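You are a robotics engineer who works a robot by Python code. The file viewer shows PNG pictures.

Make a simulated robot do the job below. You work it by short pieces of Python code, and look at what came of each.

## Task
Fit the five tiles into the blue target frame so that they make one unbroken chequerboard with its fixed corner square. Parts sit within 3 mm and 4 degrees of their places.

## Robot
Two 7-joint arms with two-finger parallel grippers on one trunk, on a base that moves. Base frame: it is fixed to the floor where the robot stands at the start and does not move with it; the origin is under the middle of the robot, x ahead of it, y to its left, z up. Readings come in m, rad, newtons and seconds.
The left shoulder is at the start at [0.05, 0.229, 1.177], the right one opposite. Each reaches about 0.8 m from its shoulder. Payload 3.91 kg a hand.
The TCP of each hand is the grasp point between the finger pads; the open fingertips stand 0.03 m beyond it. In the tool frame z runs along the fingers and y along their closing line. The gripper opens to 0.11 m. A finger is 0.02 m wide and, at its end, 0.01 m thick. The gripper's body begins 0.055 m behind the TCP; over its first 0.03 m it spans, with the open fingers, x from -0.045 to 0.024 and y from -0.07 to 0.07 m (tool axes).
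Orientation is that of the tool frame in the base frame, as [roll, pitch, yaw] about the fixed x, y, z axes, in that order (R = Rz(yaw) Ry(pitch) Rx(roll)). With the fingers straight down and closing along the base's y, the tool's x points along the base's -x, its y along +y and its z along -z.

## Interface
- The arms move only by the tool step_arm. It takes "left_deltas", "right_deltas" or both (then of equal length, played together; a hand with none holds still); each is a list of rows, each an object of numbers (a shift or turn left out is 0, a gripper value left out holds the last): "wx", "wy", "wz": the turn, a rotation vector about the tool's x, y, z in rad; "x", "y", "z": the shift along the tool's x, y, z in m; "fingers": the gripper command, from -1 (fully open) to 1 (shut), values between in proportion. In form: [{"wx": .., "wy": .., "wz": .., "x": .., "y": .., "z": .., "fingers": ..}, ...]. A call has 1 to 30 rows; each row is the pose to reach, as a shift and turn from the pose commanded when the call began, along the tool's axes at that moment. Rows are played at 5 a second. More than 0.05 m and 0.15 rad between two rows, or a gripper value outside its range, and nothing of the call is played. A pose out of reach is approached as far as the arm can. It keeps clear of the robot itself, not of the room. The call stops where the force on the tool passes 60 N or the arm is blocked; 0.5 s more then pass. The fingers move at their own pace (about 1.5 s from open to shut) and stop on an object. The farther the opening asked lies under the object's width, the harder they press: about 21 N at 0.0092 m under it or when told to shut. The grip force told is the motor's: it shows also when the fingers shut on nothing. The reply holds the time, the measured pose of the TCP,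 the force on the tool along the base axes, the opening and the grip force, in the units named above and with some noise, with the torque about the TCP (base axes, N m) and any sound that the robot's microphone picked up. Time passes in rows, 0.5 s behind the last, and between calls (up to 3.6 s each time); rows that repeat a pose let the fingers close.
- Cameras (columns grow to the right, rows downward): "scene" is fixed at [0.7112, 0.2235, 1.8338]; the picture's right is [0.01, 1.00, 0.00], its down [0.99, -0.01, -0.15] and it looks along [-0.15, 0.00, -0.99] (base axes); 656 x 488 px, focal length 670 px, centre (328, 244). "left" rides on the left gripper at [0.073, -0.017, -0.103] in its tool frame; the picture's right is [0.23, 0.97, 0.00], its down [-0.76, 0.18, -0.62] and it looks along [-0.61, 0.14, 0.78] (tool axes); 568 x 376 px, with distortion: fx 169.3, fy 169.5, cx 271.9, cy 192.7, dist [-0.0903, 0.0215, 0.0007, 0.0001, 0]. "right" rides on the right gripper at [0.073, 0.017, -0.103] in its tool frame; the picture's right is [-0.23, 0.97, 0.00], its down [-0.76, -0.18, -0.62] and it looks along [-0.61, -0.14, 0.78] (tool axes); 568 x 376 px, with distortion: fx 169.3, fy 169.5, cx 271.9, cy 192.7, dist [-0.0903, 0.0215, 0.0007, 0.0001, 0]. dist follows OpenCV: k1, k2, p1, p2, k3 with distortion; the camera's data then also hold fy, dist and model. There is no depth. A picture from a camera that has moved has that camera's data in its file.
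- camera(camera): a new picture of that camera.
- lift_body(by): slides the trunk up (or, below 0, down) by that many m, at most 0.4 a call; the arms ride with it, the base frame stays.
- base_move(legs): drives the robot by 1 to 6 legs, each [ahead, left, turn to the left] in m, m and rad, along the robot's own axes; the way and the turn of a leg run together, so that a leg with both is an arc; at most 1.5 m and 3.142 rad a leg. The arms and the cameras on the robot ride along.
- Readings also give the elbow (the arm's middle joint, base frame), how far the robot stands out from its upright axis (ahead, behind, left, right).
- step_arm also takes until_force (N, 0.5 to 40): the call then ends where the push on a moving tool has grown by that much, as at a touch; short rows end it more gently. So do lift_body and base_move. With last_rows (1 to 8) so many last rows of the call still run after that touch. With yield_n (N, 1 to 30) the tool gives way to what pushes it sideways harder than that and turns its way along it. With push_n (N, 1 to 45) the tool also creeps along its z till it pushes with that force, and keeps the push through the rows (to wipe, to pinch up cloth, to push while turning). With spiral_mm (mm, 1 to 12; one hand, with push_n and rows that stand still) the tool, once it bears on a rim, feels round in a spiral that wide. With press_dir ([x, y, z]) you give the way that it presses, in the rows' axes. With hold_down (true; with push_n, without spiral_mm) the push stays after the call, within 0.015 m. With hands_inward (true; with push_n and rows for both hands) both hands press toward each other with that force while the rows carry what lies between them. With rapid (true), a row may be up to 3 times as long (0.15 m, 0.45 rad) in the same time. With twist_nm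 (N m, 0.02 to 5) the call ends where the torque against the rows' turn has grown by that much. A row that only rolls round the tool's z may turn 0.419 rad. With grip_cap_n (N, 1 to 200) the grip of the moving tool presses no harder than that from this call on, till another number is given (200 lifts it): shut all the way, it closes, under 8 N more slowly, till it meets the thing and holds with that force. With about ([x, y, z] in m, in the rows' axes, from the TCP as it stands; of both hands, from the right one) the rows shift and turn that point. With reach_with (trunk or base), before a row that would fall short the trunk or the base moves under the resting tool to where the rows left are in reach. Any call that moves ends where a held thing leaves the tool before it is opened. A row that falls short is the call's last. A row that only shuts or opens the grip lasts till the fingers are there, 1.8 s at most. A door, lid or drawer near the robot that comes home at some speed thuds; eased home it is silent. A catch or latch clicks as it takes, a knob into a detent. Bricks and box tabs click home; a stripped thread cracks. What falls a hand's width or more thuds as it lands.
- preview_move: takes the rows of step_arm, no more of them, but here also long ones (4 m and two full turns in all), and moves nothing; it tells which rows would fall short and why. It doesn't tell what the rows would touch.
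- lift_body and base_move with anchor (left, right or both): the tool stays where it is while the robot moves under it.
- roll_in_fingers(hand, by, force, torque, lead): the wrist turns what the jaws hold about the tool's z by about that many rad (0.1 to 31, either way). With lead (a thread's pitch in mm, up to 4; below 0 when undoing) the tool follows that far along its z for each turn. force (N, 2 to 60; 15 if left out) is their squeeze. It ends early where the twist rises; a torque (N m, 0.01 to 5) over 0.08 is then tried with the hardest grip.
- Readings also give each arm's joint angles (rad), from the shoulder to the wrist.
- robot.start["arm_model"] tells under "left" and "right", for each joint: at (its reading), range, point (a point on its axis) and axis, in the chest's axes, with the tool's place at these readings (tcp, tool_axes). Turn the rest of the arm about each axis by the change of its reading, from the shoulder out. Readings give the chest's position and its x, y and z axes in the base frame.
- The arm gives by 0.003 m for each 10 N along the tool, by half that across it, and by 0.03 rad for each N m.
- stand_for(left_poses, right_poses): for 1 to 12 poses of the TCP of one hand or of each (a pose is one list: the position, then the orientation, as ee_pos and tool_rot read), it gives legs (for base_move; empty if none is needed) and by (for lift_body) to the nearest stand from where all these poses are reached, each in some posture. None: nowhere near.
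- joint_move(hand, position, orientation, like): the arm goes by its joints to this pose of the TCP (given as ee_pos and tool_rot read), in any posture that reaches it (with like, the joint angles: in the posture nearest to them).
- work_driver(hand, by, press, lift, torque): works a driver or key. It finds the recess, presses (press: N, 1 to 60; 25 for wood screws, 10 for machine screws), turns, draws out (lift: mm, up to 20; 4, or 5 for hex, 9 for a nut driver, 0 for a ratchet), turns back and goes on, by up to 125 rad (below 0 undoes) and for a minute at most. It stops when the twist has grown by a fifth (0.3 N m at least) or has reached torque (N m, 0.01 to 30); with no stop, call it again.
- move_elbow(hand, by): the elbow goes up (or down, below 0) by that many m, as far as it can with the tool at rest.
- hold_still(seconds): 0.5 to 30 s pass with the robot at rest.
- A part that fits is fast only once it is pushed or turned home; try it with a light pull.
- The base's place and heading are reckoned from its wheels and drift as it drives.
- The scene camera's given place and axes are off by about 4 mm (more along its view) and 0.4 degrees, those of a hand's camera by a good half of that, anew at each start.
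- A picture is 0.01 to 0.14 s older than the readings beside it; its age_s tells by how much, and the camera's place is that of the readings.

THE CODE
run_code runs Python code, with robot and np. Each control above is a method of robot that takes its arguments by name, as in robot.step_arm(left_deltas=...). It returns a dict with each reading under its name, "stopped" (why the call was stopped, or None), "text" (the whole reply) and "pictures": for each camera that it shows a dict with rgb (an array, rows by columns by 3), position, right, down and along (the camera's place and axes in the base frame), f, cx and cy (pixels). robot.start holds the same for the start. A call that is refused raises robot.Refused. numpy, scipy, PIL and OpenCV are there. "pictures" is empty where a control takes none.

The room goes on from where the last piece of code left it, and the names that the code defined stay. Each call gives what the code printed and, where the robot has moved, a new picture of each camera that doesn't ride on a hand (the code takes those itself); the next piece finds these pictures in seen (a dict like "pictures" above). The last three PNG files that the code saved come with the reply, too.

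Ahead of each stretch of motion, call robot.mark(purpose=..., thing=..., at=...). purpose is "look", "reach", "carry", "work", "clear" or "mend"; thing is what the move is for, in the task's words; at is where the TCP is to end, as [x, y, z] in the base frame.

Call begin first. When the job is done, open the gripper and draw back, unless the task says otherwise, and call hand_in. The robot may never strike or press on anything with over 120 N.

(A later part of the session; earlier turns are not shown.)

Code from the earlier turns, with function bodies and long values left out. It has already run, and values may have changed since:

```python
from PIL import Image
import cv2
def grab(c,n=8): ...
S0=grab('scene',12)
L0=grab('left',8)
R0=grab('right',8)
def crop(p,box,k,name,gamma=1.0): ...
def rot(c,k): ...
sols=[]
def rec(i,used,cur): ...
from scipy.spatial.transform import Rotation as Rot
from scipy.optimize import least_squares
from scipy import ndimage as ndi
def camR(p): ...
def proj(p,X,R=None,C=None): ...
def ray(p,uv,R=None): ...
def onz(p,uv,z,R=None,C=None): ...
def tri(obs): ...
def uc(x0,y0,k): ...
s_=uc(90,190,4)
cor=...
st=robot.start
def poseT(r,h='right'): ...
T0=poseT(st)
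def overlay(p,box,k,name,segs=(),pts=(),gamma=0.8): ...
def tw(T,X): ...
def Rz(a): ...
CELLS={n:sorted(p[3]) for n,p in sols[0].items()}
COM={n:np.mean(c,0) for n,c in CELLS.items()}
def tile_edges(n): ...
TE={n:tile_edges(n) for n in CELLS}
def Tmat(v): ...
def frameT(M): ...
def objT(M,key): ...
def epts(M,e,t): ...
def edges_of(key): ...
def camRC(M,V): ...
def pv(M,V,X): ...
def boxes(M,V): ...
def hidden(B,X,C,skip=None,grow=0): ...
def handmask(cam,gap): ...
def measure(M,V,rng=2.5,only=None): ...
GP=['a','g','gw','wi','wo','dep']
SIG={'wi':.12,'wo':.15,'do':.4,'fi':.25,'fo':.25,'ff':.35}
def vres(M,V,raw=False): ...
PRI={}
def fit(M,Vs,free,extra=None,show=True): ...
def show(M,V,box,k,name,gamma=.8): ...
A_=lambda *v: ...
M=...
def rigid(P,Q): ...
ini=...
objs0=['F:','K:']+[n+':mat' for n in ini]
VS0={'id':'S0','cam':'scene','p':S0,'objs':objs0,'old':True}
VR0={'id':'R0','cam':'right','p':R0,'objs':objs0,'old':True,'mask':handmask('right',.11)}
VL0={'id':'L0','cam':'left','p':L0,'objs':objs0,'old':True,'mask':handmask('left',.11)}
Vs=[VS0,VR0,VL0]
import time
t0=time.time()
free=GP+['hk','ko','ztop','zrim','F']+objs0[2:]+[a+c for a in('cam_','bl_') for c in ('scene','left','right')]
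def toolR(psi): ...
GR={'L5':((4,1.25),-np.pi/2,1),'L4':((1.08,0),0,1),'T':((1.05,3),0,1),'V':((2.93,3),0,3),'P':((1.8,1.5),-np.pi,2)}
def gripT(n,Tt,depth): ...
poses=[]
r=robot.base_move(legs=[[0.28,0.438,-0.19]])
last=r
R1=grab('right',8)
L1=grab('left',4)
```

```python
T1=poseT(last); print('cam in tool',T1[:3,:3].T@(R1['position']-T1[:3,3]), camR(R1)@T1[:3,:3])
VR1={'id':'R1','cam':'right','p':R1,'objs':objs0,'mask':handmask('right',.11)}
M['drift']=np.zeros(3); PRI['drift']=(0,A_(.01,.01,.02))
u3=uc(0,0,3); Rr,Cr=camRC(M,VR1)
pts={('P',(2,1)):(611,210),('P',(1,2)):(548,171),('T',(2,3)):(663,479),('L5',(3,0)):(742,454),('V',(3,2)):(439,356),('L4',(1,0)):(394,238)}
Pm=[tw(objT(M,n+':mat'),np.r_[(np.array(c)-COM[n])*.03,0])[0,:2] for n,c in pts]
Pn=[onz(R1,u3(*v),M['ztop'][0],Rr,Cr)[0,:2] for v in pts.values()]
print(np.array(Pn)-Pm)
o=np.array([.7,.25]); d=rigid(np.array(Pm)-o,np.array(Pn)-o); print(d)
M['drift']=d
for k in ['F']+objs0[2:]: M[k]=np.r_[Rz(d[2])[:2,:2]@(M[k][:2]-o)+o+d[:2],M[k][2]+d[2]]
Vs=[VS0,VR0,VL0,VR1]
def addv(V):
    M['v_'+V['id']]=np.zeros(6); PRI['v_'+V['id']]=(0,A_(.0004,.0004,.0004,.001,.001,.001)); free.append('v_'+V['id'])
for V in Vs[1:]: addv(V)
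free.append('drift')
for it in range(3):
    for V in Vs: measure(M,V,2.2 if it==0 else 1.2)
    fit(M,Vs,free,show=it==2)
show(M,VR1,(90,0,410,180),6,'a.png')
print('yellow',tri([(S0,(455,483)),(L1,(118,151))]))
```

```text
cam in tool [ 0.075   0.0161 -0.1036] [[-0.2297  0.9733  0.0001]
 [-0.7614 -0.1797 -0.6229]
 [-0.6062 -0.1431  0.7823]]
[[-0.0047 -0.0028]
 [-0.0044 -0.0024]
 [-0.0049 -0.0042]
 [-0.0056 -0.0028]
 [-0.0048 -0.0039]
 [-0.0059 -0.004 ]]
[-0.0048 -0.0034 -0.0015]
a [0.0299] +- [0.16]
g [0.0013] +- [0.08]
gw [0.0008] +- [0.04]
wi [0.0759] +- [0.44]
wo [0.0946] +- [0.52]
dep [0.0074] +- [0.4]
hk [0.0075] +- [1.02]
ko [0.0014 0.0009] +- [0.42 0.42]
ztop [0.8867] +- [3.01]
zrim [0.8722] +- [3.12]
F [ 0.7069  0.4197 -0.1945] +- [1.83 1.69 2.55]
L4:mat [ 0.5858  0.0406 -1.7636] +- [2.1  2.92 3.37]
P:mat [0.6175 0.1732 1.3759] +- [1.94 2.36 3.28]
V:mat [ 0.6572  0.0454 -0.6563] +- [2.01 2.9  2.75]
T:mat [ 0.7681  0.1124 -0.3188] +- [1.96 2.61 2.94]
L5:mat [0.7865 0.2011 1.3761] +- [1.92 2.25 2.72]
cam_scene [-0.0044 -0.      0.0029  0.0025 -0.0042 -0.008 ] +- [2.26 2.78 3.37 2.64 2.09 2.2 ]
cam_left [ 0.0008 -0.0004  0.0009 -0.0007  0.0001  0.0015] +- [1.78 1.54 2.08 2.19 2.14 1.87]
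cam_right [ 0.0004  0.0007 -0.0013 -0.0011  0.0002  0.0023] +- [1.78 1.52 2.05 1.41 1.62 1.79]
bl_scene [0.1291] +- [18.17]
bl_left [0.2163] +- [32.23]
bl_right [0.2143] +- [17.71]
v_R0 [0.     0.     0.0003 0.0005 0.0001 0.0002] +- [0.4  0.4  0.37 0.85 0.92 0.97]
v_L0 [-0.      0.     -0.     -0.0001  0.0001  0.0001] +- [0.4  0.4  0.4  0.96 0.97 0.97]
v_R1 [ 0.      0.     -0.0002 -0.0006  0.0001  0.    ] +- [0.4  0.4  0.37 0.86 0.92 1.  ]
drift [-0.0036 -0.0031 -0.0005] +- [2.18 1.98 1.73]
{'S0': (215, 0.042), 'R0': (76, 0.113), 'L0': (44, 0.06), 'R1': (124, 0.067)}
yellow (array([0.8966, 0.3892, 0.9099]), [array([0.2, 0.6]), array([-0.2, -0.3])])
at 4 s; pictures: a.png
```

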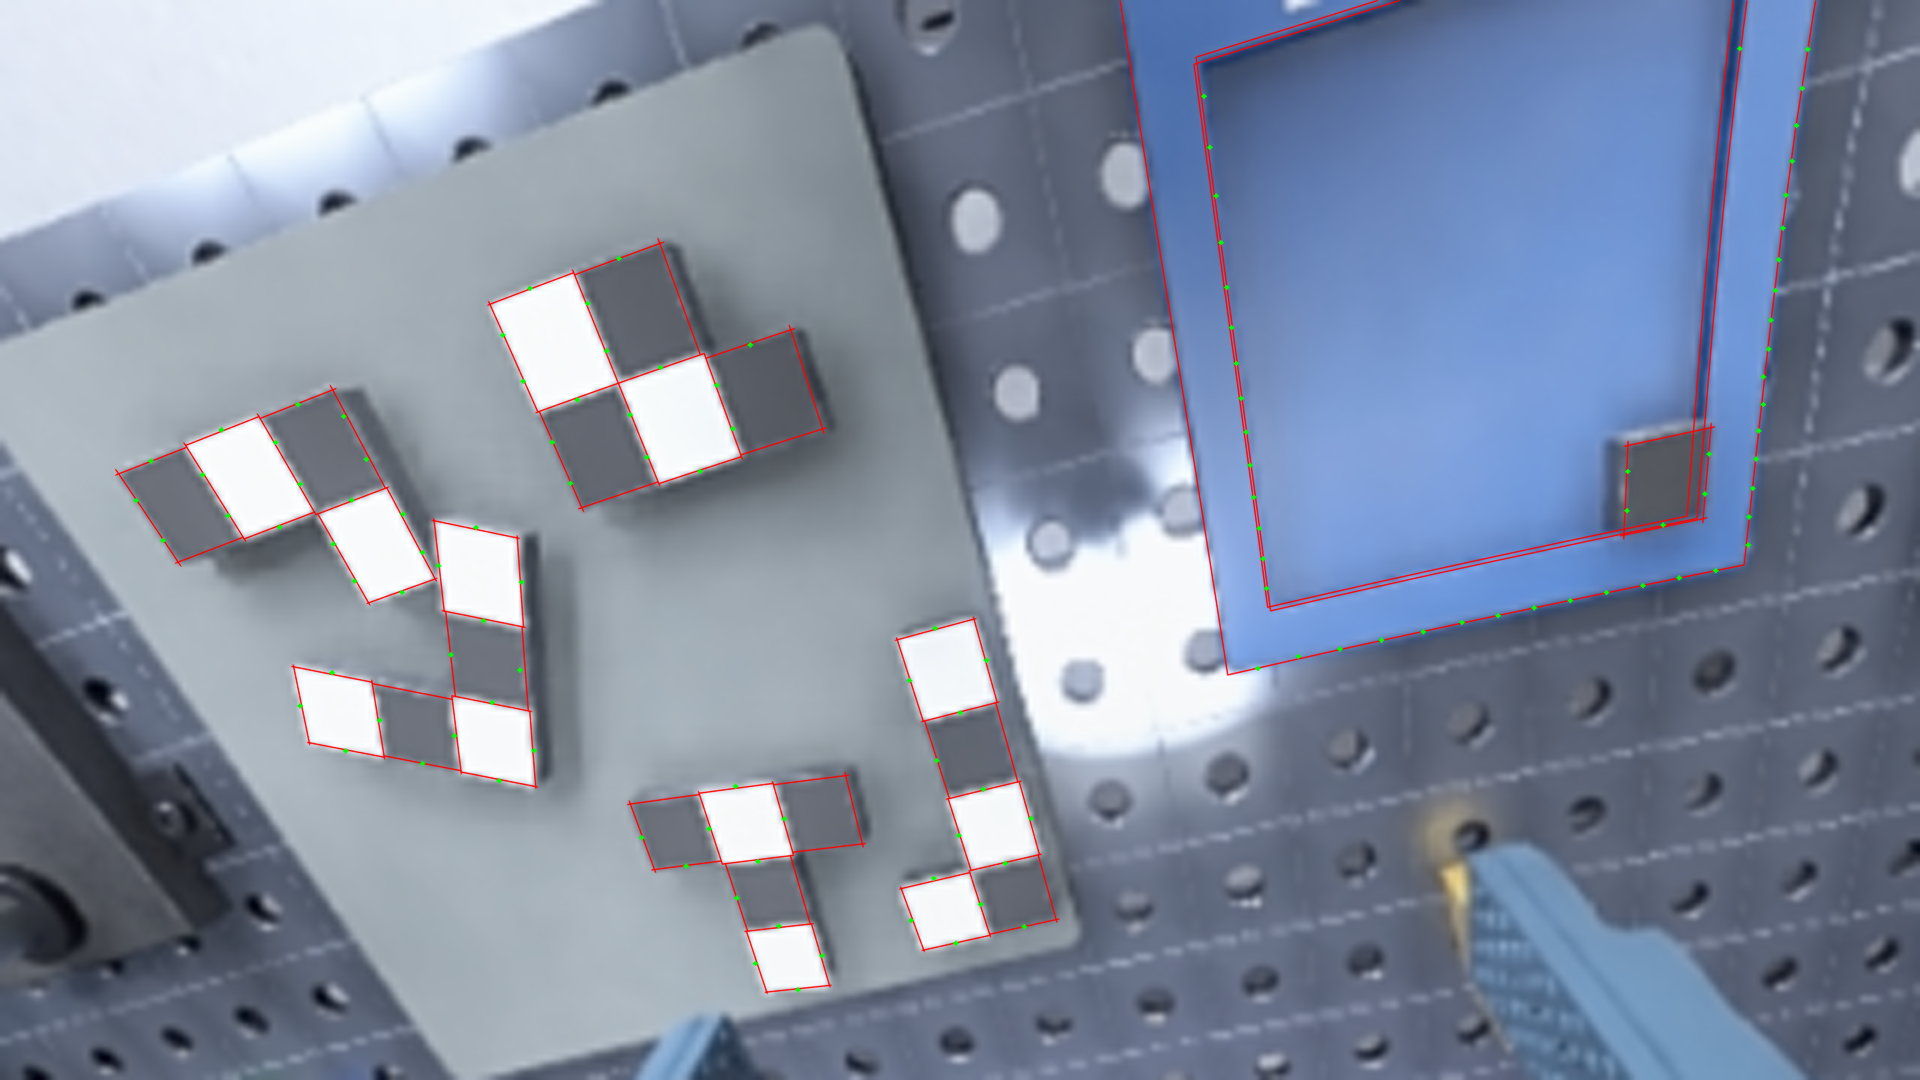

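```python
AM=st['arm_model']['right']
def fk(q):
    T=np.eye(4)
    for p,a,dq in zip(AM['point'],AM['axis'],np.array(q)-AM['at']):
        a=np.array(a)/np.linalg.norm(a); E=np.eye(4); E[:3,:3]=Rot.from_rotvec(a*dq).as_matrix(); E[:3,3]=p-E[:3,:3]@p; T=T@E
    E=np.eye(4); E[:3,:3]=Rot.from_matrix(np.array(AM['tool_axes']).T).as_matrix(); E[:3,3]=AM['tcp']; return T@E
def mk(p,psi):
    T=np.eye(4); T[:3,:3]=toolR(psi); T[:3,3]=p; return T
def yaw(T): return np.arctan2(-T[1,0],-T[0,0])
def up(T,h):
    T=T.copy(); T[2,3]+=h; return T
Tc=mk([0.7502,0.2703,1.170],-0.1953); gapc=0.11; LOG=[]
fg=lambda gap:float(np.clip(1-2*gap/.11,-1,1))
def row(T,gap=None):
    D=np.linalg.inv(Tc)@T; w=Rot.from_matrix(D[:3,:3]).as_rotvec()
    r=dict(zip(('x','y','z','wx','wy','wz'),[float(v) for v in np.r_[D[:3,3],w]]))
    if gap is not None: r['fingers']=fg(gap)
    return r
ease=lambda s:.5-.5*np.cos(np.pi*np.clip(s,0,1))
def path(T1,via=(),n=None,v=.034,turn=(0,1),Ta=None):
    from scipy.interpolate import BSpline
    Ta=Tc if Ta is None else Ta
    cp=np.array([Ta[:3,3],*via,T1[:3,3]]); k=min(2,len(cp)-1)
    P=BSpline(np.r_[[0]*k,np.linspace(0,1,len(cp)-k+1),[1]*k],cp,k)(np.linspace(0,1,400))
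    s=np.r_[0,np.cumsum(np.linalg.norm(np.diff(P,axis=0),axis=1))]+np.arange(400)*1e-12
    w=Rot.from_matrix(Ta[:3,:3].T@T1[:3,:3]).as_rotvec()
    if n is None: n=int(np.ceil(max(3,1.57*s[-1]/v,1.57*np.linalg.norm(w)/.14/(turn[1]-turn[0]))))
    out=[]
    for i in range(1,n+1):
        T=np.eye(4); T[:3,3]=[np.interp(ease(i/n)*s[-1],s,P[:,j]) for j in range(3)]
        T[:3,:3]=Ta[:3,:3]@Rot.from_rotvec(w*ease((i/n-turn[0])/(turn[1]-turn[0]))).as_matrix(); out.append(T)
    return out
def rep(r):
    T=poseT(r); print('t',r['clock'],'stopped',r['stopped'],'pos',T[:3,3],'err mm',np.round((T[:3,3]-Tc[:3,3])*1e3,1),'rot err mrad',np.round(Rot.from_matrix(T[:3,:3]@Tc[:3,:3].T).as_rotvec()*1e3,1))
    print('  F',r['right_contact_force'],'Tq',r['right_ft_torque'],'gap',r['right_finger_gap'],r['right_finger_force'],'q',r['right_joint angles'],'elbow',r['right_elbow'],'chest',r['chest position'],r['trunk travel left (down, up)'])
def play(Ts,gaps=None,**kw):
    global Tc,last,gapc
    gaps=[None]*len(Ts) if gaps is None else gaps
    r=robot.step_arm(right_deltas=[row(T,g) for T,g in zip(Ts,gaps)],**kw)
    Tc=Ts[-1].copy(); last=r
    for g in gaps:
        if g is not None: gapc=g
    rep(r); LOG.append((Tc.copy(),r))
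    if r['stopped']: print(r['text'])
    return r
def prev(Ts): print(robot.preview_move(right_deltas=[row(T) for T in Ts])['text'])
def view(id,objs,n=8):
    p=grab('right',n); T=poseT(last)
    V={'id':id,'cam':'right','p':p,'objs':list(objs),'mask':handmask('right',last['right_finger_gap']),'Tc':Tc.copy(),'r':last}
    print('cam in read tool',T[:3,:3].T@(p['position']-T[:3,3]),'in cmd tool',Tc[:3,:3].T@(p['position']-Tc[:3,3]))
    return V
G=gripT('L5',objT(M,'L5:mat'),.007); H=up(G,.04)
Ts=path(H,via=[up(H,.10)[:3,3]],v=.042); prev(Ts)
robot.mark(purpose='reach',thing='long L tile',at=[float(x) for x in G[:3,3]])
play(Ts,list(.11+(.05-.11)*ease(np.arange(1,len(Ts)+1)/(len(Ts)-2))))
VR2=view('R2',objs0); addv(VR2); Vs.append(VR2)
for it in range(3):
    measure(M,VR2,3 if it==0 else 1.3); fit(M,Vs,free,show=it==2)
show(M,VR2,(110,0,430,230),6,'a.png'); crop(VR2['p'],(0,0,568,260),3,'b.png')
```

```text
every row is in reach
t 6.4 stopped None pos [0.7844 0.2065 0.9494] err mm [-1.8 -0.8 -0.3] rot err mrad [-2.1 -2.6  0.1]
  F [-0.3, 0.4, 0.0] Tq [0.03, -0.03, 0.02] gap 0.0501 0.0 q [1.524, 0.496, -1.623, 1.567, -1.614, 1.494, -2.07] elbow [0.5785, -0.0097, 1.1596] chest [0.3225, 0.4058, 1.177] [-0.397, 0.106]
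cam in read tool [ 0.0726  0.0168 -0.1024] in cmd tool [ 0.0746  0.0158 -0.1019]
a [0.03] +- [0.07]
g [0.0012] +- [0.05]
gw [0.0007] +- [0.02]
wi [0.0762] +- [0.21]
wo [0.0948] +- [0.23]
dep [0.0075] +- [0.39]
hk [0.0074] +- [1.01]
ko [0.0014 0.0009] +- [0.42 0.42]
ztop [0.8855] +- [2.02]
zrim [0.8711] +- [2.08]
F [ 0.7088  0.4205 -0.1918] +- [1.75 1.55 2.3 ]
L4:mat [ 0.5883  0.0404 -1.7603] +- [1.9  1.85 2.8 ]
P:mat [0.6196 0.1732 1.379 ] +- [1.8  1.69 2.87]
V:mat [ 0.6596  0.0452 -0.6554] +- [1.88 1.81 2.34]
T:mat [ 0.7707  0.1124 -0.3162] +- [1.82 1.71 2.61]
L5:mat [0.789  0.2015 1.3778] +- [1.78 1.62 2.35]
cam_scene [-0.0045 -0.0023  0.0021  0.0061 -0.0048 -0.0065] +- [2.13 2.52 2.2  2.37 1.85 2.15]
cam_left [ 0.0012 -0.0004  0.0014 -0.0004 -0.0008  0.0023] +- [1.53 1.53 2.04 2.19 2.11 1.85]
cam_right [ 0.0002  0.0012 -0.0007 -0.0009 -0.0011  0.0031] +- [1.54 1.51 2.01 0.91 1.43 1.72]
bl_scene [0.1171] +- [15.25]
bl_left [0.2082] +- [31.88]
bl_right [0.2122] +- [13.]
v_R0 [ 0.     -0.      0.0002  0.0003  0.0003 -0.    ] +- [0.4  0.4  0.36 0.78 0.89 0.97]
v_L0 [-0.      0.0001 -0.     -0.0001  0.      0.0003] +- [0.4  0.4  0.4  0.96 0.97 0.97]
v_R1 [ 0.0006  0.0005 -0.0002 -0.     -0.0013  0.0007] +- [0.34 0.33 0.35 0.75 0.81 0.73]
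drift [-0.0026 -0.0035  0.0002] +- [1.22 1.19 1.51]
v_R2 [-0.0006 -0.0005  0.0001 -0.0004  0.0012 -0.0003] +- [0.34 0.33 0.38 0.72 0.76 0.74]
{'S0': (215, 0.059), 'R0': (76, 0.109), 'L0': (44, 0.066), 'R1': (124, 0.062), 'R2': (245, 0.067)}
at 6 s; pictures: scene, a.png, b.png
```

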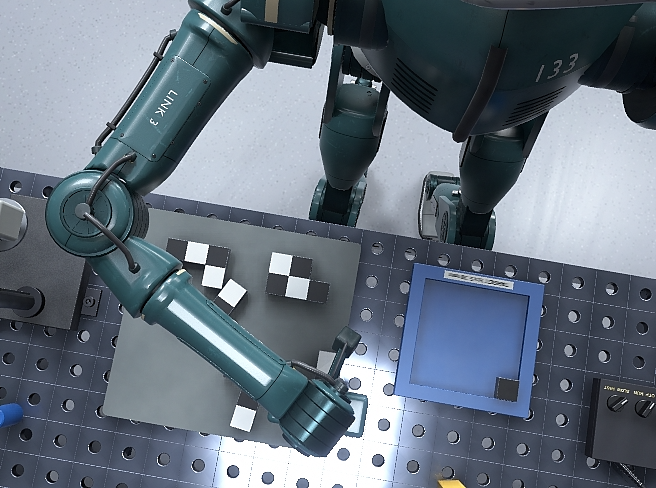

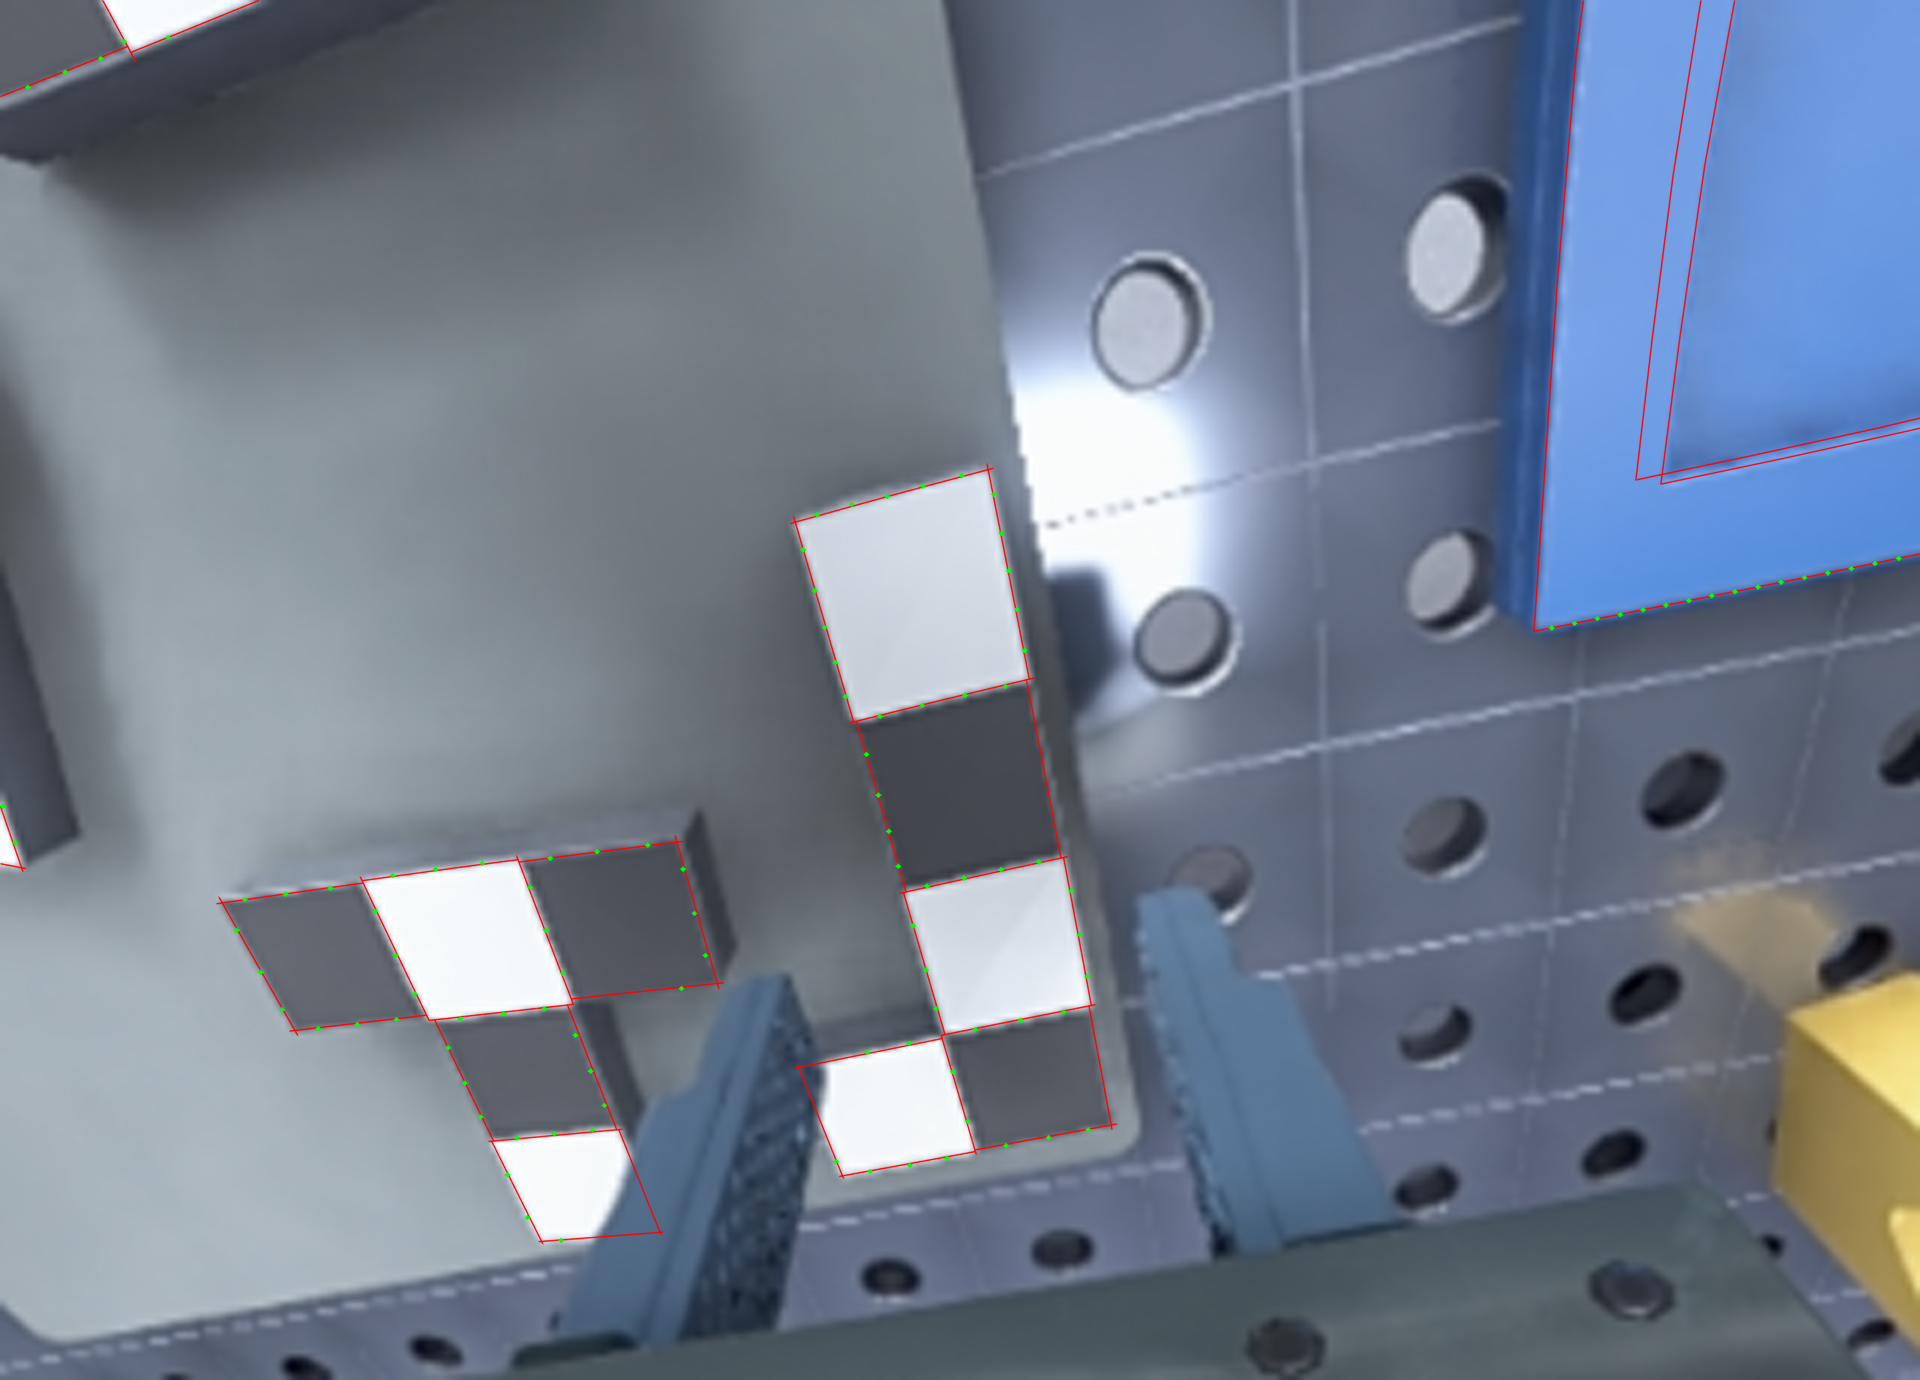

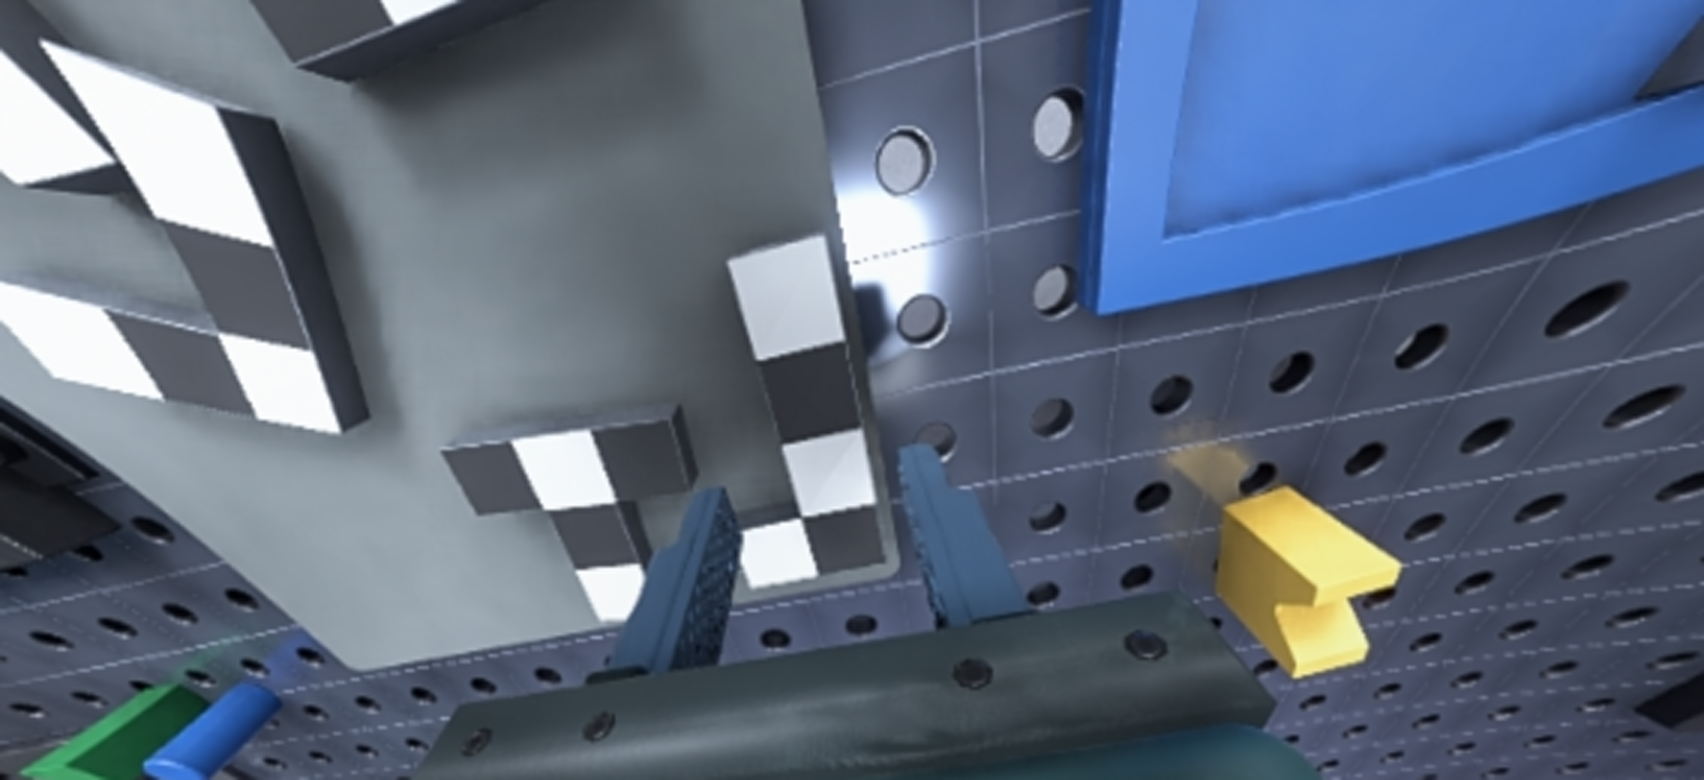

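```python
Rr,Cr=camRC(M,VR2)
for top,bot in (((341,433),(369,414)),((296,65),(350,81)),((219,108),(276,120))):
    X=onz(VR2['p'],u3(*top),M['ztop'][0],Rr,Cr)[0]
    hs=np.linspace(0,.03,301); e=np.linalg.norm(pv(M,VR2,X-hs[:,None]*[0,0,1])-u3(*bot),axis=1); print('thick',hs[e.argmin()],e.min())
a=np.hstack([crop(R1,(195,160,225,190),15,None,.7),crop(R1,(325,132,355,162),15,None,.7),crop(VR2['p'],(224,155,254,185),15,None,.7),crop(VR2['p'],(290,140,320,170),15,None,.7)])
b=np.hstack([crop(R0,(195,160,225,190),15,None,.7),crop(R0,(325,132,355,162),15,None,.7),crop(R0,(325,150,355,180),15,None,.7),crop(VR2['p'],(290,160,320,190),15,None,.7)])
Image.fromarray(np.vstack([a,b])).save('a.png')
```

```text
thick 0.015799999999999998 1.0223660701340302
thick 0.0161 0.139350514774514
thick 0.014799999999999999 0.032375650964448804
at 6 s; pictures: a.png
```

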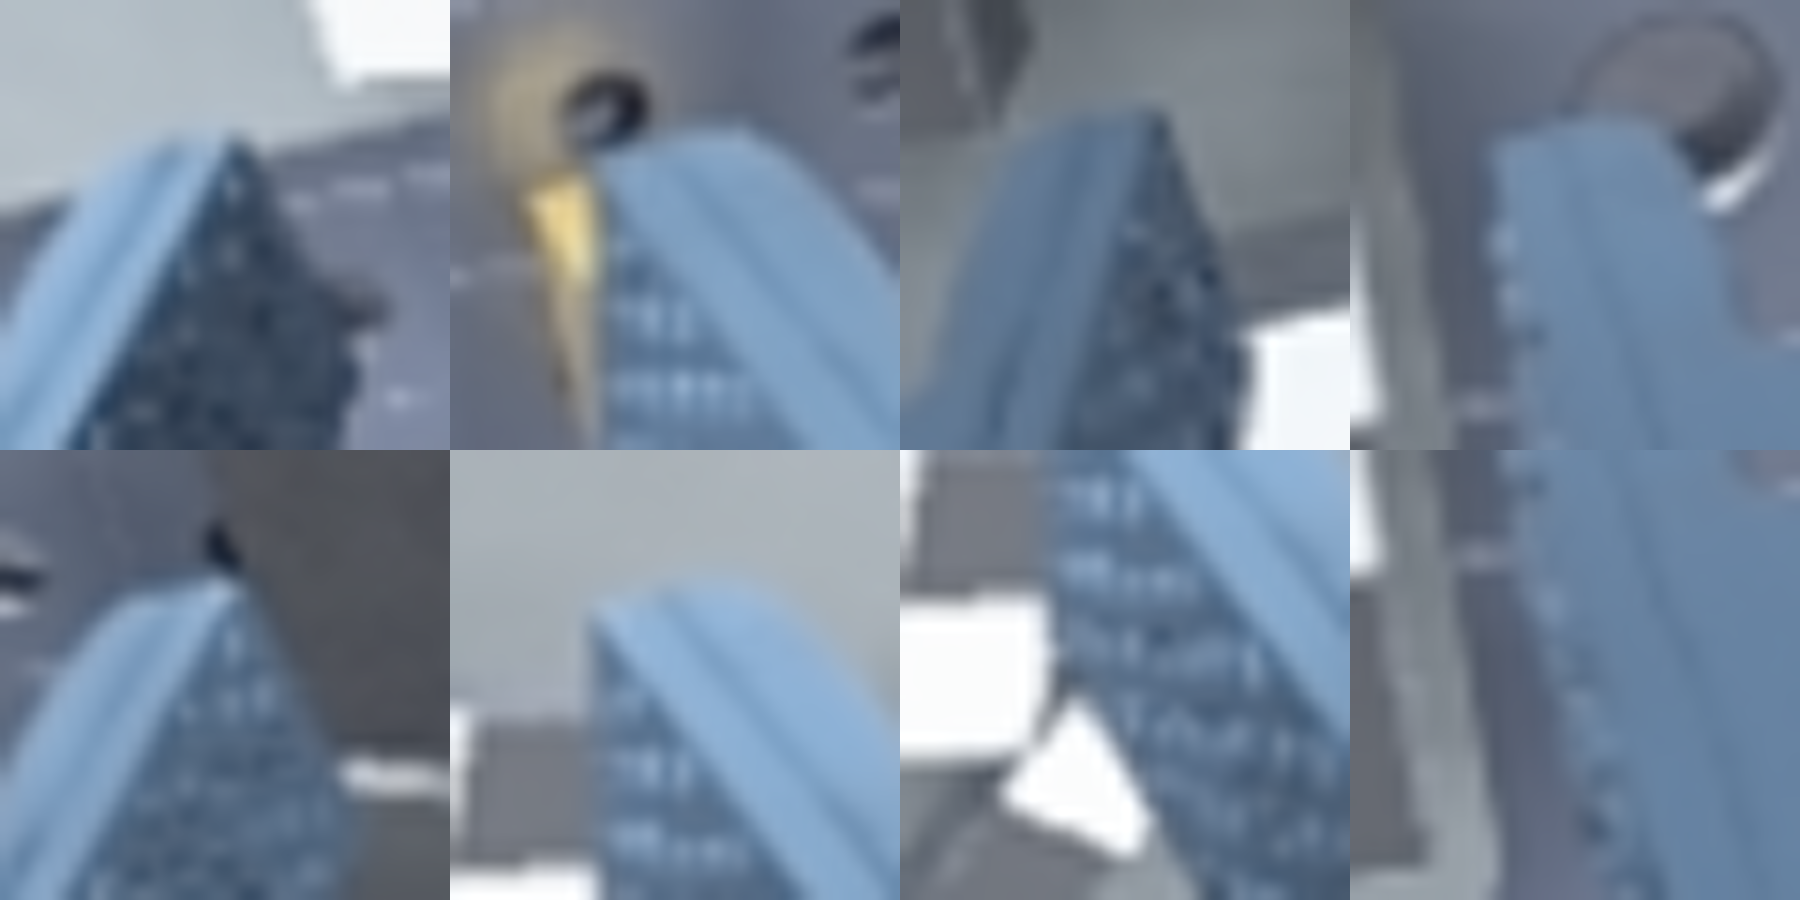

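```python
RCT=Rot.from_matrix(np.array([camR(R0)@T0[:3,:3],camR(R1)@T1[:3,:3],camR(VR2['p'])@poseT(last)[:3,:3]])).mean().as_matrix()
print(RCT)
tipobs=[(-1,.11,0,(210.4,168.1)),(1,.11,0,(333.9,142.2)),(-1,.05,0,(241.1,161.4)),(1,.05,0,(298.7,148.9)),(-1,.11,1,(218.9,184.2)),(-1,.05,1,(247.3,178.5))]
def tipfit(M):
    Rc=Rot.from_rotvec(M['cam_right'][3:]).as_matrix()@RCT
    def f(x): return np.concatenate([(proj(R0,[(x[4] if not far else -x[4]),s*(g/2+x[3]),.03],Rc,x[:3])[0]-uv)*(.3 if far else 1) for s,g,far,uv in tipobs])
    s=least_squares(f,[.073,.017,-.103,0,.01],x_scale=.001); return Rc,s.x,s.fun
print(tipfit(M)[1:])
for V,T in ((VR1,T1),(VR2,poseT(last))):
    R,C=camRC(M,V); print(T[:3,:3].T@(C-T[:3,3]))
```

```text
[[-0.2285  0.9735 -0.0013]
 [-0.761  -0.1794 -0.6234]
 [-0.6072 -0.1415  0.7819]]
(array([ 0.0732,  0.0172, -0.1054,  0.0009,  0.0094]), array([ 0.137 ,  0.0538,  0.0551, -0.1915, -0.1321, -0.0531, -0.0551,  0.1955, -0.037 ,  0.0154,  0.0522, -0.0165]))
[ 0.0739  0.0168 -0.1047]
[ 0.0726  0.0162 -0.1038]
at 6 s; pictures: none, as the robot has not moved
```

```python
CT=np.array([.0735,.0172,-.1048])
def Tvis(V):
    R,C=camRC(M,V); Rc=Rot.from_rotvec(M['cam_right'][3:]).as_matrix()@RCT
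    T=np.eye(4); T[:3,:3]=R.T@Rc; T[:3,3]=C-T[:3,:3]@CT; return T
def cmd_for(G,V):
    Tv=Tvis(V); T=np.eye(4); T[:3,3]=V['Tc'][:3,3]+G[:3,3]-Tv[:3,3]; T[:3,:3]=V['Tc'][:3,:3]@Tv[:3,:3].T@G[:3,:3]; return T
def dT(A,B): return np.round(np.r_[(A[:3,3]-B[:3,3])*1e3,Rot.from_matrix(A[:3,:3]@B[:3,:3].T).as_rotvec()*1e3],1)
print('vis-cmd',dT(Tvis(VR2),Tc))
G=gripT('L5',objT(M,'L5:mat'),.007); Gc=cmd_for(G,VR2)
Ts=path(Gc,n=4)
play(Ts+[Gc],[.05,.046,.042,.04,0])
def held(n,V,Tin):
    key=n+':'+V['id']; T=Tvis(V)@Tin; a=np.arctan2(T[1,0],T[0,0]); w=Rot.from_matrix(Rz(a).T@T[:3,:3]).as_rotvec()
    M[key]=np.r_[T[:3,3],a,w[:2]]; V['objs'].append(key); return key
def local(V,keys=(),r0=3,n=3,extra=None):
    for it in range(n):
        measure(M,V,r0 if it==0 else 1.3); fit(M,[V],['v_'+V['id'],*keys],extra=extra,show=it==n-1)
def addv(V):
    M['v_'+V['id']]=np.zeros(6); PRI['v_'+V['id']]=(0,A_(.0007,.0007,.0007,.0015,.0015,.0015)); free.append('v_'+V['id']); Vs.append(V)
state=[k for k in objs0 if k!='L5:mat']
VR3=view('R3',state); addv(VR3); k=held('L5',VR3,np.linalg.inv(gripT('L5',np.eye(4),.007))); free.append(k)
local(VR3,[k]); print('vis-cmd',dT(Tvis(VR3),Tc))
print('grip vs planned',dT(np.linalg.inv(objT(M,k))@Tvis(VR3),gripT('L5',np.eye(4),.007)))
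show(M,VR3,(110,0,430,230),5,'a.png')
```

```text
vis-cmd [-1.1 -1.7 -1.4 -1.  -2.8  0.9]
t 8.0 stopped None pos [0.7889 0.2095 0.9099] err mm [-0.9  0.1  0. ] rot err mrad [-1.4  3.4  0.4]
  F [0.5, -0.1, -0.8] Tq [-0.03, -0.03, 0.0] gap 0.0284 21.1 q [1.459, 0.466, -1.655, 1.511, -1.66, 1.436, -2.087] elbow [0.5816, -0.0014, 1.1431] chest [0.3225, 0.4058, 1.177] [-0.397, 0.106]
cam in read tool [ 0.0722  0.017  -0.1011] in cmd tool [ 0.0729  0.0171 -0.1013]
v_R3 [-0.001  -0.0005  0.0012  0.0027  0.0006 -0.002 ] +- [0.08 0.09 0.14 0.62 0.5  0.2 ]
L5:R3 [ 0.7893  0.2022  0.8856  1.3743 -0.0067  0.0025] +- [0.05 0.1  0.17 1.04 3.   9.51]
{'R3': (161, 0.084)}
vis-cmd [-0.3 -0.9 -1.3 -1.4  4.  -0.1]
grip vs planned [ 0.1 -0.7 -0.  13.4 -0.7  2.4]
code5:12: RuntimeWarning: invalid value encountered in cast
  tf=lambda uv:np.round(((np.array(uv)-box[:2]+.5)*k-.5)*16).astype(np.int32)
at 8 s; pictures: scene, a.png
```

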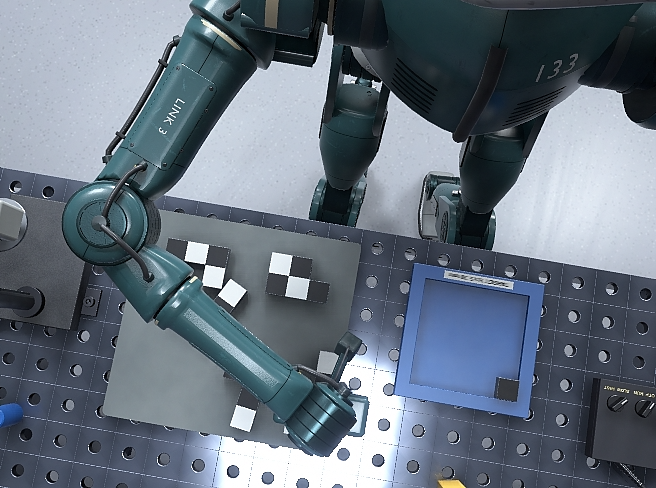

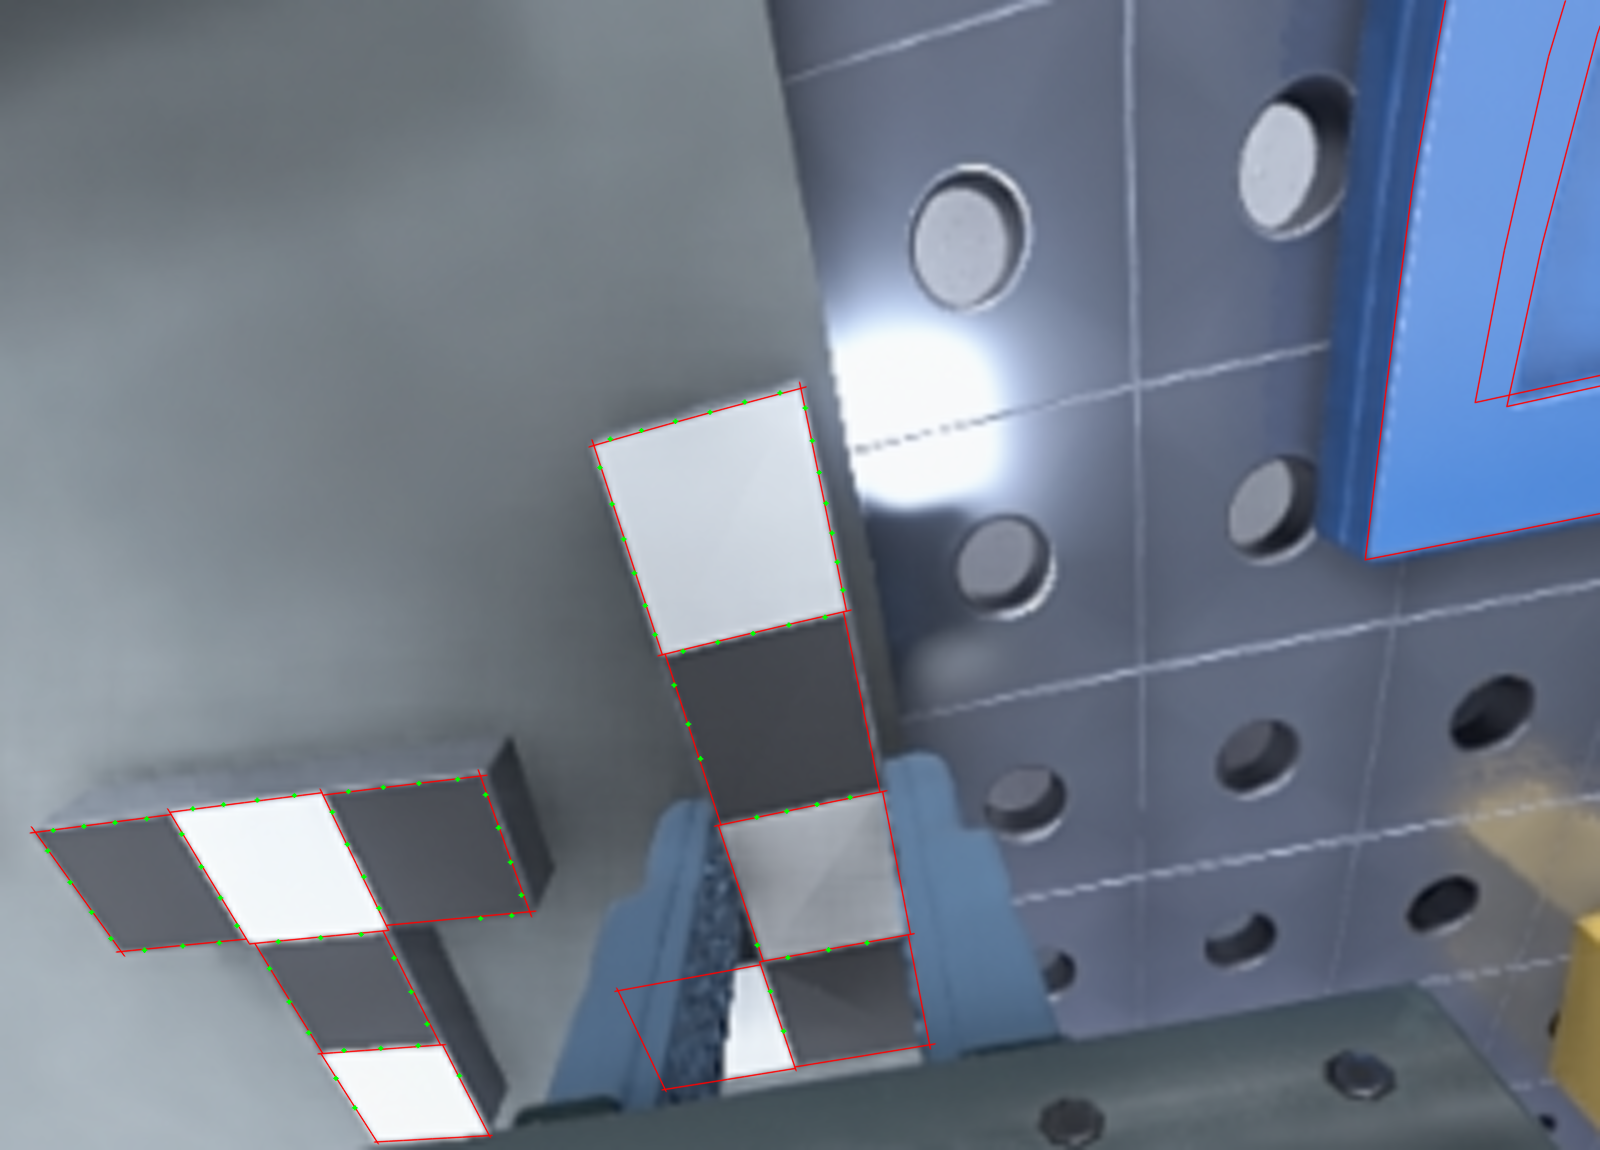

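```python
import inspect
def edges_of(key):
    n=key.split(':')[0]
    if n=='F': return [(key,(-.5+i*.2,-.3+i*.2),np.array(d,float),k) for d in ((1,0),(0,1),(-1,0),(0,-1)) for k in ('fi','fo','ff') for i in range(5)]
    return [(key,c,d,'wi' if i else 'wo' if w else 'do') for c,d,i,w in TE[n]]
def measure(M,V,rng=2.5):
    img=V['p']['avg']; H,W=img.shape[:2]
    if 'spl' not in V: V['spl']=[ndi.spline_filter(img[...,i],3) for i in range(3)]
    R,C=camRC(M,V); B=boxes(M,V); out=[]
    off=np.arange(-rng-1,rng+1.01,.125)
    for key in V['objs']:
        T=objT(M,key)
        for e in edges_of(key):
            kind=e[3]; ta,tb=e[1] if key[0]=='F' else (-.5,.5)
            ends=tw(T,epts(M,e,[ta,tb]))
            if (((ends-C)@R.T)[:,2]<.02).any(): continue
            uv=proj(V['p'],ends,R,C); Lp=np.linalg.norm(uv[1]-uv[0])
            if Lp<7 or Lp>300: continue
            mg=2.2/Lp*(tb-ta); t=np.linspace(ta+mg,tb-mg,max(4,int(Lp-4)))
            X=tw(T,epts(M,e,t)); u=proj(V['p'],X,R,C)
            ok=(u[:,0]>4)&(u[:,0]<W-5)&(u[:,1]>4)&(u[:,1]<H-5)
            if not ok.any(): continue
            tg=proj(V['p'],tw(T,epts(M,e,t+1e-3)),R,C)-u; tg/=np.linalg.norm(tg,axis=1,keepdims=True)
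            dw=T[:3,:3]@np.r_[e[2],0]
            nn=np.c_[-tg[:,1],tg[:,0]]; nn*=np.sign(((proj(V['p'],X+dw*1e-3,R,C)-u)*nn).sum(1))[:,None]
            pxm=np.linalg.norm(X.mean(0)-C)/V['p']['f']
            ok&=~hidden(B,X,C)&~hidden(B,X,C,skip=key,grow=2*pxm if key[0]=='F' else .5*pxm)
            if kind in('ff','fi'):
                sep=((proj(V['p'],X+[0,0,M['dep'][0]],R,C)-u)*nn).sum(1)
                ok&=(sep>2.2) if kind=='ff' else ((sep>2.2)|(sep<0))
            if kind in('fo','do'):
                sep=((proj(V['p'],X-[0,0,.014],R,C)-u)*nn).sum(1); ok&=(sep>2.5)|(sep<0)
            if kind in('fi','fo') and e[2][0]==-1 and pxm>.0011: ok&=np.abs(t*2*M['wi' if kind=='fi' else 'wo'][0])>.055
            if V.get('mask') is not None:
                ui=np.clip(np.round(u).astype(int),0,[W-1,H-1]); ok&=~V['mask'][ui[:,1],ui[:,0]]
            idx=np.where(ok)[0]
            if len(idx)<3: continue
            for run in np.split(idx,np.where(np.diff(idx)>1)[0]+1):
              if len(run)<3: continue
              for gi in np.array_split(run,max(1,len(run)//6)):
                q=u[gi][:,None,:]+off[None,:,None]*nn[gi][:,None,:]
                pr=np.stack([ndi.map_coordinates(s,[q[...,1],q[...,0]],order=3,prefilter=False,mode='nearest').mean(0) for s in V['spl']],1)
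                gr=ndi.gaussian_filter1d(pr,3,axis=0,order=1,mode='nearest')*8
                sc=-gr.mean(1) if kind in('wi','wo') else gr.mean(1) if kind=='do' else np.linalg.norm(gr,axis=1)/1.73
                w=sc*np.exp(-.5*(off/(1.2*rng))**2)
                pk=[i for i in range(8,len(off)-8) if sc[i]>=sc[i-1] and sc[i]>sc[i+1]]
                if not pk: continue
                i=max(pk,key=lambda j:w[j])
                if sc[i]<(20 if kind in('wi','wo') else 7): continue
                o=off[i]+.125*.5*(sc[i-1]-sc[i+1])/(sc[i-1]-2*sc[i]+sc[i+1])
                tm=t[gi].mean(); n_=nn[gi].mean(0); n_/=np.linalg.norm(n_)
                um=proj(V['p'],tw(T,epts(M,e,[tm])),R,C)[0]+o*n_
                out.append((e,tm,um,n_,sc[i]))
    V['obs']=out; pk={}
    for key in V['objs']:
        ob=[o for o in out if o[0][0]==key]
        if not ob: continue
        A=np.zeros((len(ob),3,6))
        for j,nm in enumerate(GP):
            Mz={k:[1.0 if k==nm else 0.0] for k in GP}
            A[:,:,j]=[epts(Mz,o[0],[o[1]])[0] for o in ob]
        kd=np.array([o[0][3] for o in ob])
        pk[key]=(A,np.array([o[2] for o in ob]),np.array([o[3] for o in ob]),np.isin(kd,['wi','wo'])*1.0,np.array([SIG[k] for k in kd]),kd)
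    V['pk']=pk
def show(M,V,box,k,name,gamma=.8):
    segs=[]; R,C=camRC(M,V)
    for key in V['objs']:
        T=objT(M,key)
        for e in edges_of(key):
            X=tw(T,epts(M,e,np.linspace(*(e[1] if key[0]=='F' else (-.5,.5)),9))); u=proj(V['p'],X,R,C)
            if ((X-C)@R[2]).min()>.02 and np.abs(u).max()<1500: segs.append((u,(255,0,0)))
    overlay(V['p'],box,k,name,segs,[(o[2],(0,255,0)) for o in V.get('obs',[])],gamma)
# the tile still lies flat on the mat
VR3['objs'][-1]='L5:mat2'; free[free.index('L5:R3')]='L5:mat2'; M['L5:mat2']=M['L5:R3'][[0,1,3]]
for V in Vs[1:]: PRI['v_'+V['id']]=(0,A_(.0007,.0007,.0007,.0015,.0015,.0015))
PRI['a']=(.03,.00003)
for V in Vs: measure(M,V,1.3)
fit(M,Vs,free)
print(tipfit(M)[1])
Tin=np.linalg.inv(Tvis(VR3))@objT(M,'L5:mat2')
Gp=objT(M,'L5:in')@np.linalg.inv(Tin); H=cmd_for(up(Gp,.022),VR3)
Ts=path(H,via=[up(Tc,.05)[:3,3],up(H,.04)[:3,3]],turn=(.12,.95)); print(len(Ts)); prev(Ts)
robot.mark(purpose='carry',thing='long L tile',at=[float(x) for x in Gp[:3,3]])
play(Ts)
VR4=view('R4',state); addv(VR4); k=held('L5',VR4,Tin); free.append(k)
local(VR4,[k]); print('vis-cmd',dT(Tvis(VR4),Tc))
print('in hand change',dT(np.linalg.inv(Tvis(VR4))@objT(M,k),Tin))
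show(M,VR4,(110,0,490,230),5,'a.png')
```

```text
a [0.03] +- [0.03]
g [0.0012] +- [0.04]
gw [0.0008] +- [0.02]
wi [0.076] +- [0.13]
wo [0.0948] +- [0.15]
dep [0.0072] +- [0.29]
hk [0.0073] +- [1.01]
ko [0.0014 0.0011] +- [0.42 0.41]
ztop [0.885] +- [1.89]
zrim [0.8712] +- [1.92]
F [ 0.7086  0.4205 -0.1922] +- [1.81 1.62 2.45]
L4:mat [ 0.5882  0.0403 -1.7601] +- [1.94 1.7  2.94]
P:mat [0.6195 0.1732 1.3793] +- [1.84 1.64 3.01]
V:mat [ 0.6596  0.0451 -0.6553] +- [1.93 1.65 2.49]
T:mat [ 0.7708  0.1124 -0.3155] +- [1.88 1.61 2.64]
L5:mat [0.7891 0.2016 1.3781] +- [1.83 1.59 2.51]
cam_scene [-0.0048 -0.0023  0.0019  0.0059 -0.0054 -0.0054] +- [2.18 2.55 1.93 2.37 1.91 2.28]
cam_left [ 0.0014 -0.0001  0.0017 -0.0003 -0.0006  0.0008] +- [1.54 1.56 2.08 2.25 2.19 2.02]
cam_right [-0.0001  0.001  -0.0008 -0.0015 -0.0015  0.0024] +- [1.52 1.55 2.03 0.98 1.54 1.83]
bl_scene [0.1197] +- [14.9]
bl_left [0.2084] +- [31.8]
bl_right [0.2108] +- [11.08]
v_R0 [ 0.0001 -0.      0.0001  0.0004  0.0001  0.0003] +- [0.68 0.68 0.57 1.03 1.26 1.41]
v_L0 [ 0.      0.0002 -0.0001 -0.      0.0001  0.0003] +- [0.69 0.68 0.69 1.39 1.41 1.42]
v_R1 [ 0.001   0.0007 -0.0003 -0.0007 -0.0013  0.0013] +- [0.51 0.47 0.43 0.97 1.11 0.91]
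drift [-0.0025 -0.0039 -0.0004] +- [1.21 1.25 1.94]
v_R2 [-0.0003 -0.0003 -0.0003 -0.001   0.0011  0.0002] +- [0.44 0.42 0.39 0.84 0.92 0.88]
v_R3 [-0.0007 -0.0003  0.0006  0.0014  0.0006 -0.0011] +- [0.44 0.43 0.4  0.86 0.92 0.89]
L5:mat2 [0.7893 0.2022 1.374 ] +- [1.83 1.59 2.59]
{'S0': (192, 0.058), 'R0': (56, 0.13), 'L0': (41, 0.055), 'R1': (111, 0.064), 'R2': (261, 0.075), 'R3': (229, 0.124)}
[ 0.0732  0.0171 -0.1054  0.0009  0.0094]
22
every row is in reach
t 11.3 stopped stopped in row 15 (right hand): the held thing left the tool; the commanded pose is now the measured one pos [0.7687 0.345  0.9588] err mm [  5.2 -42.3  33.3] rot err mrad [  0.2   0.9 437.6]
  F [0.5, 0.5, 0.5] Tq [-0.03, -0.02, -0.04] gap 0.0 16.6 q [1.552, 0.166, -1.618, 1.494, -1.58, 1.51, -0.688] elbow [0.6227, 0.0783, 1.1666] chest [0.3229, 0.4059, 1.1726] [-0.393, 0.11]
clock: 11.3
left_ee_pos: [0.8067, 0.7483, 1.1545]
left_tool_rot: [3.14, -0.001, 2.944]
left_contact_force: [0.1, -0.8, 0.6]
left_ft_torque: [0.01, -0.03, 0.0]
left_finger_gap: 0.1098
left_finger_force: 0.1
left_joint angles: [-0.281, 2.128, 0.38, 1.641, 2.107, -1.581, 0.258]
left_elbow: [0.5263, 0.862, 1.3328]
right_ee_pos: [0.7687, 0.345, 0.9588]
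right_tool_rot: [-3.141, -0.01, 1.819]
right_contact_force: [0.5, 0.5, 0.5]
right_ft_torque: [-0.03, -0.02, -0.04]
right_finger_gap: 0.0
right_finger_force: 16.6
right_joint angles: [1.552, 0.166, -1.618, 1.494, -1.58, 1.51, -0.688]
right_elbow: [0.6227, 0.0783, 1.1666]
right joints allow a turn about the tool's z of: [3.665, -2.269]
trunk travel left (down, up): [-0.393, 0.11]
robot x, y, heading: [0.3193, 0.4075, -0.198]
stands out: [0.511, 0.295, 0.557, 0.316]
chest position: [0.3229, 0.4059, 1.1726]
chest axes: [[0.9809, -0.1945, 0.0], [0.1945, 0.9809, -0.0003], [0.0, 0.0003, 1.0]]
stopped in row 15 (right hand): the held thing left the tool; the commanded pose is now the measured one
cam in read tool [ 0.0737  0.016  -0.1021] in cmd tool [ 0.0334 -0.0032 -0.1358]
v_R4 [ 0.0002 -0.0007  0.0028 -0.     -0.0014  0.0031] +- [0.27 0.28 0.17 1.2  1.2  0.74]
L5:R4 [   0.2192    0.5803   -0.8776   -1.3313    2.7589 -306.0493] +- [0. 0. 0. 0. 0. 0.]
{'R4': (92, 0.13)}
vis-cmd [  4.4 -43.3  34.6   0.    1.2 442.2]
in hand change [ 349.1 -464.5 1818.5 1380.5 1386.9 1098.6]
at 11 s; pictures: scene, a.png
```

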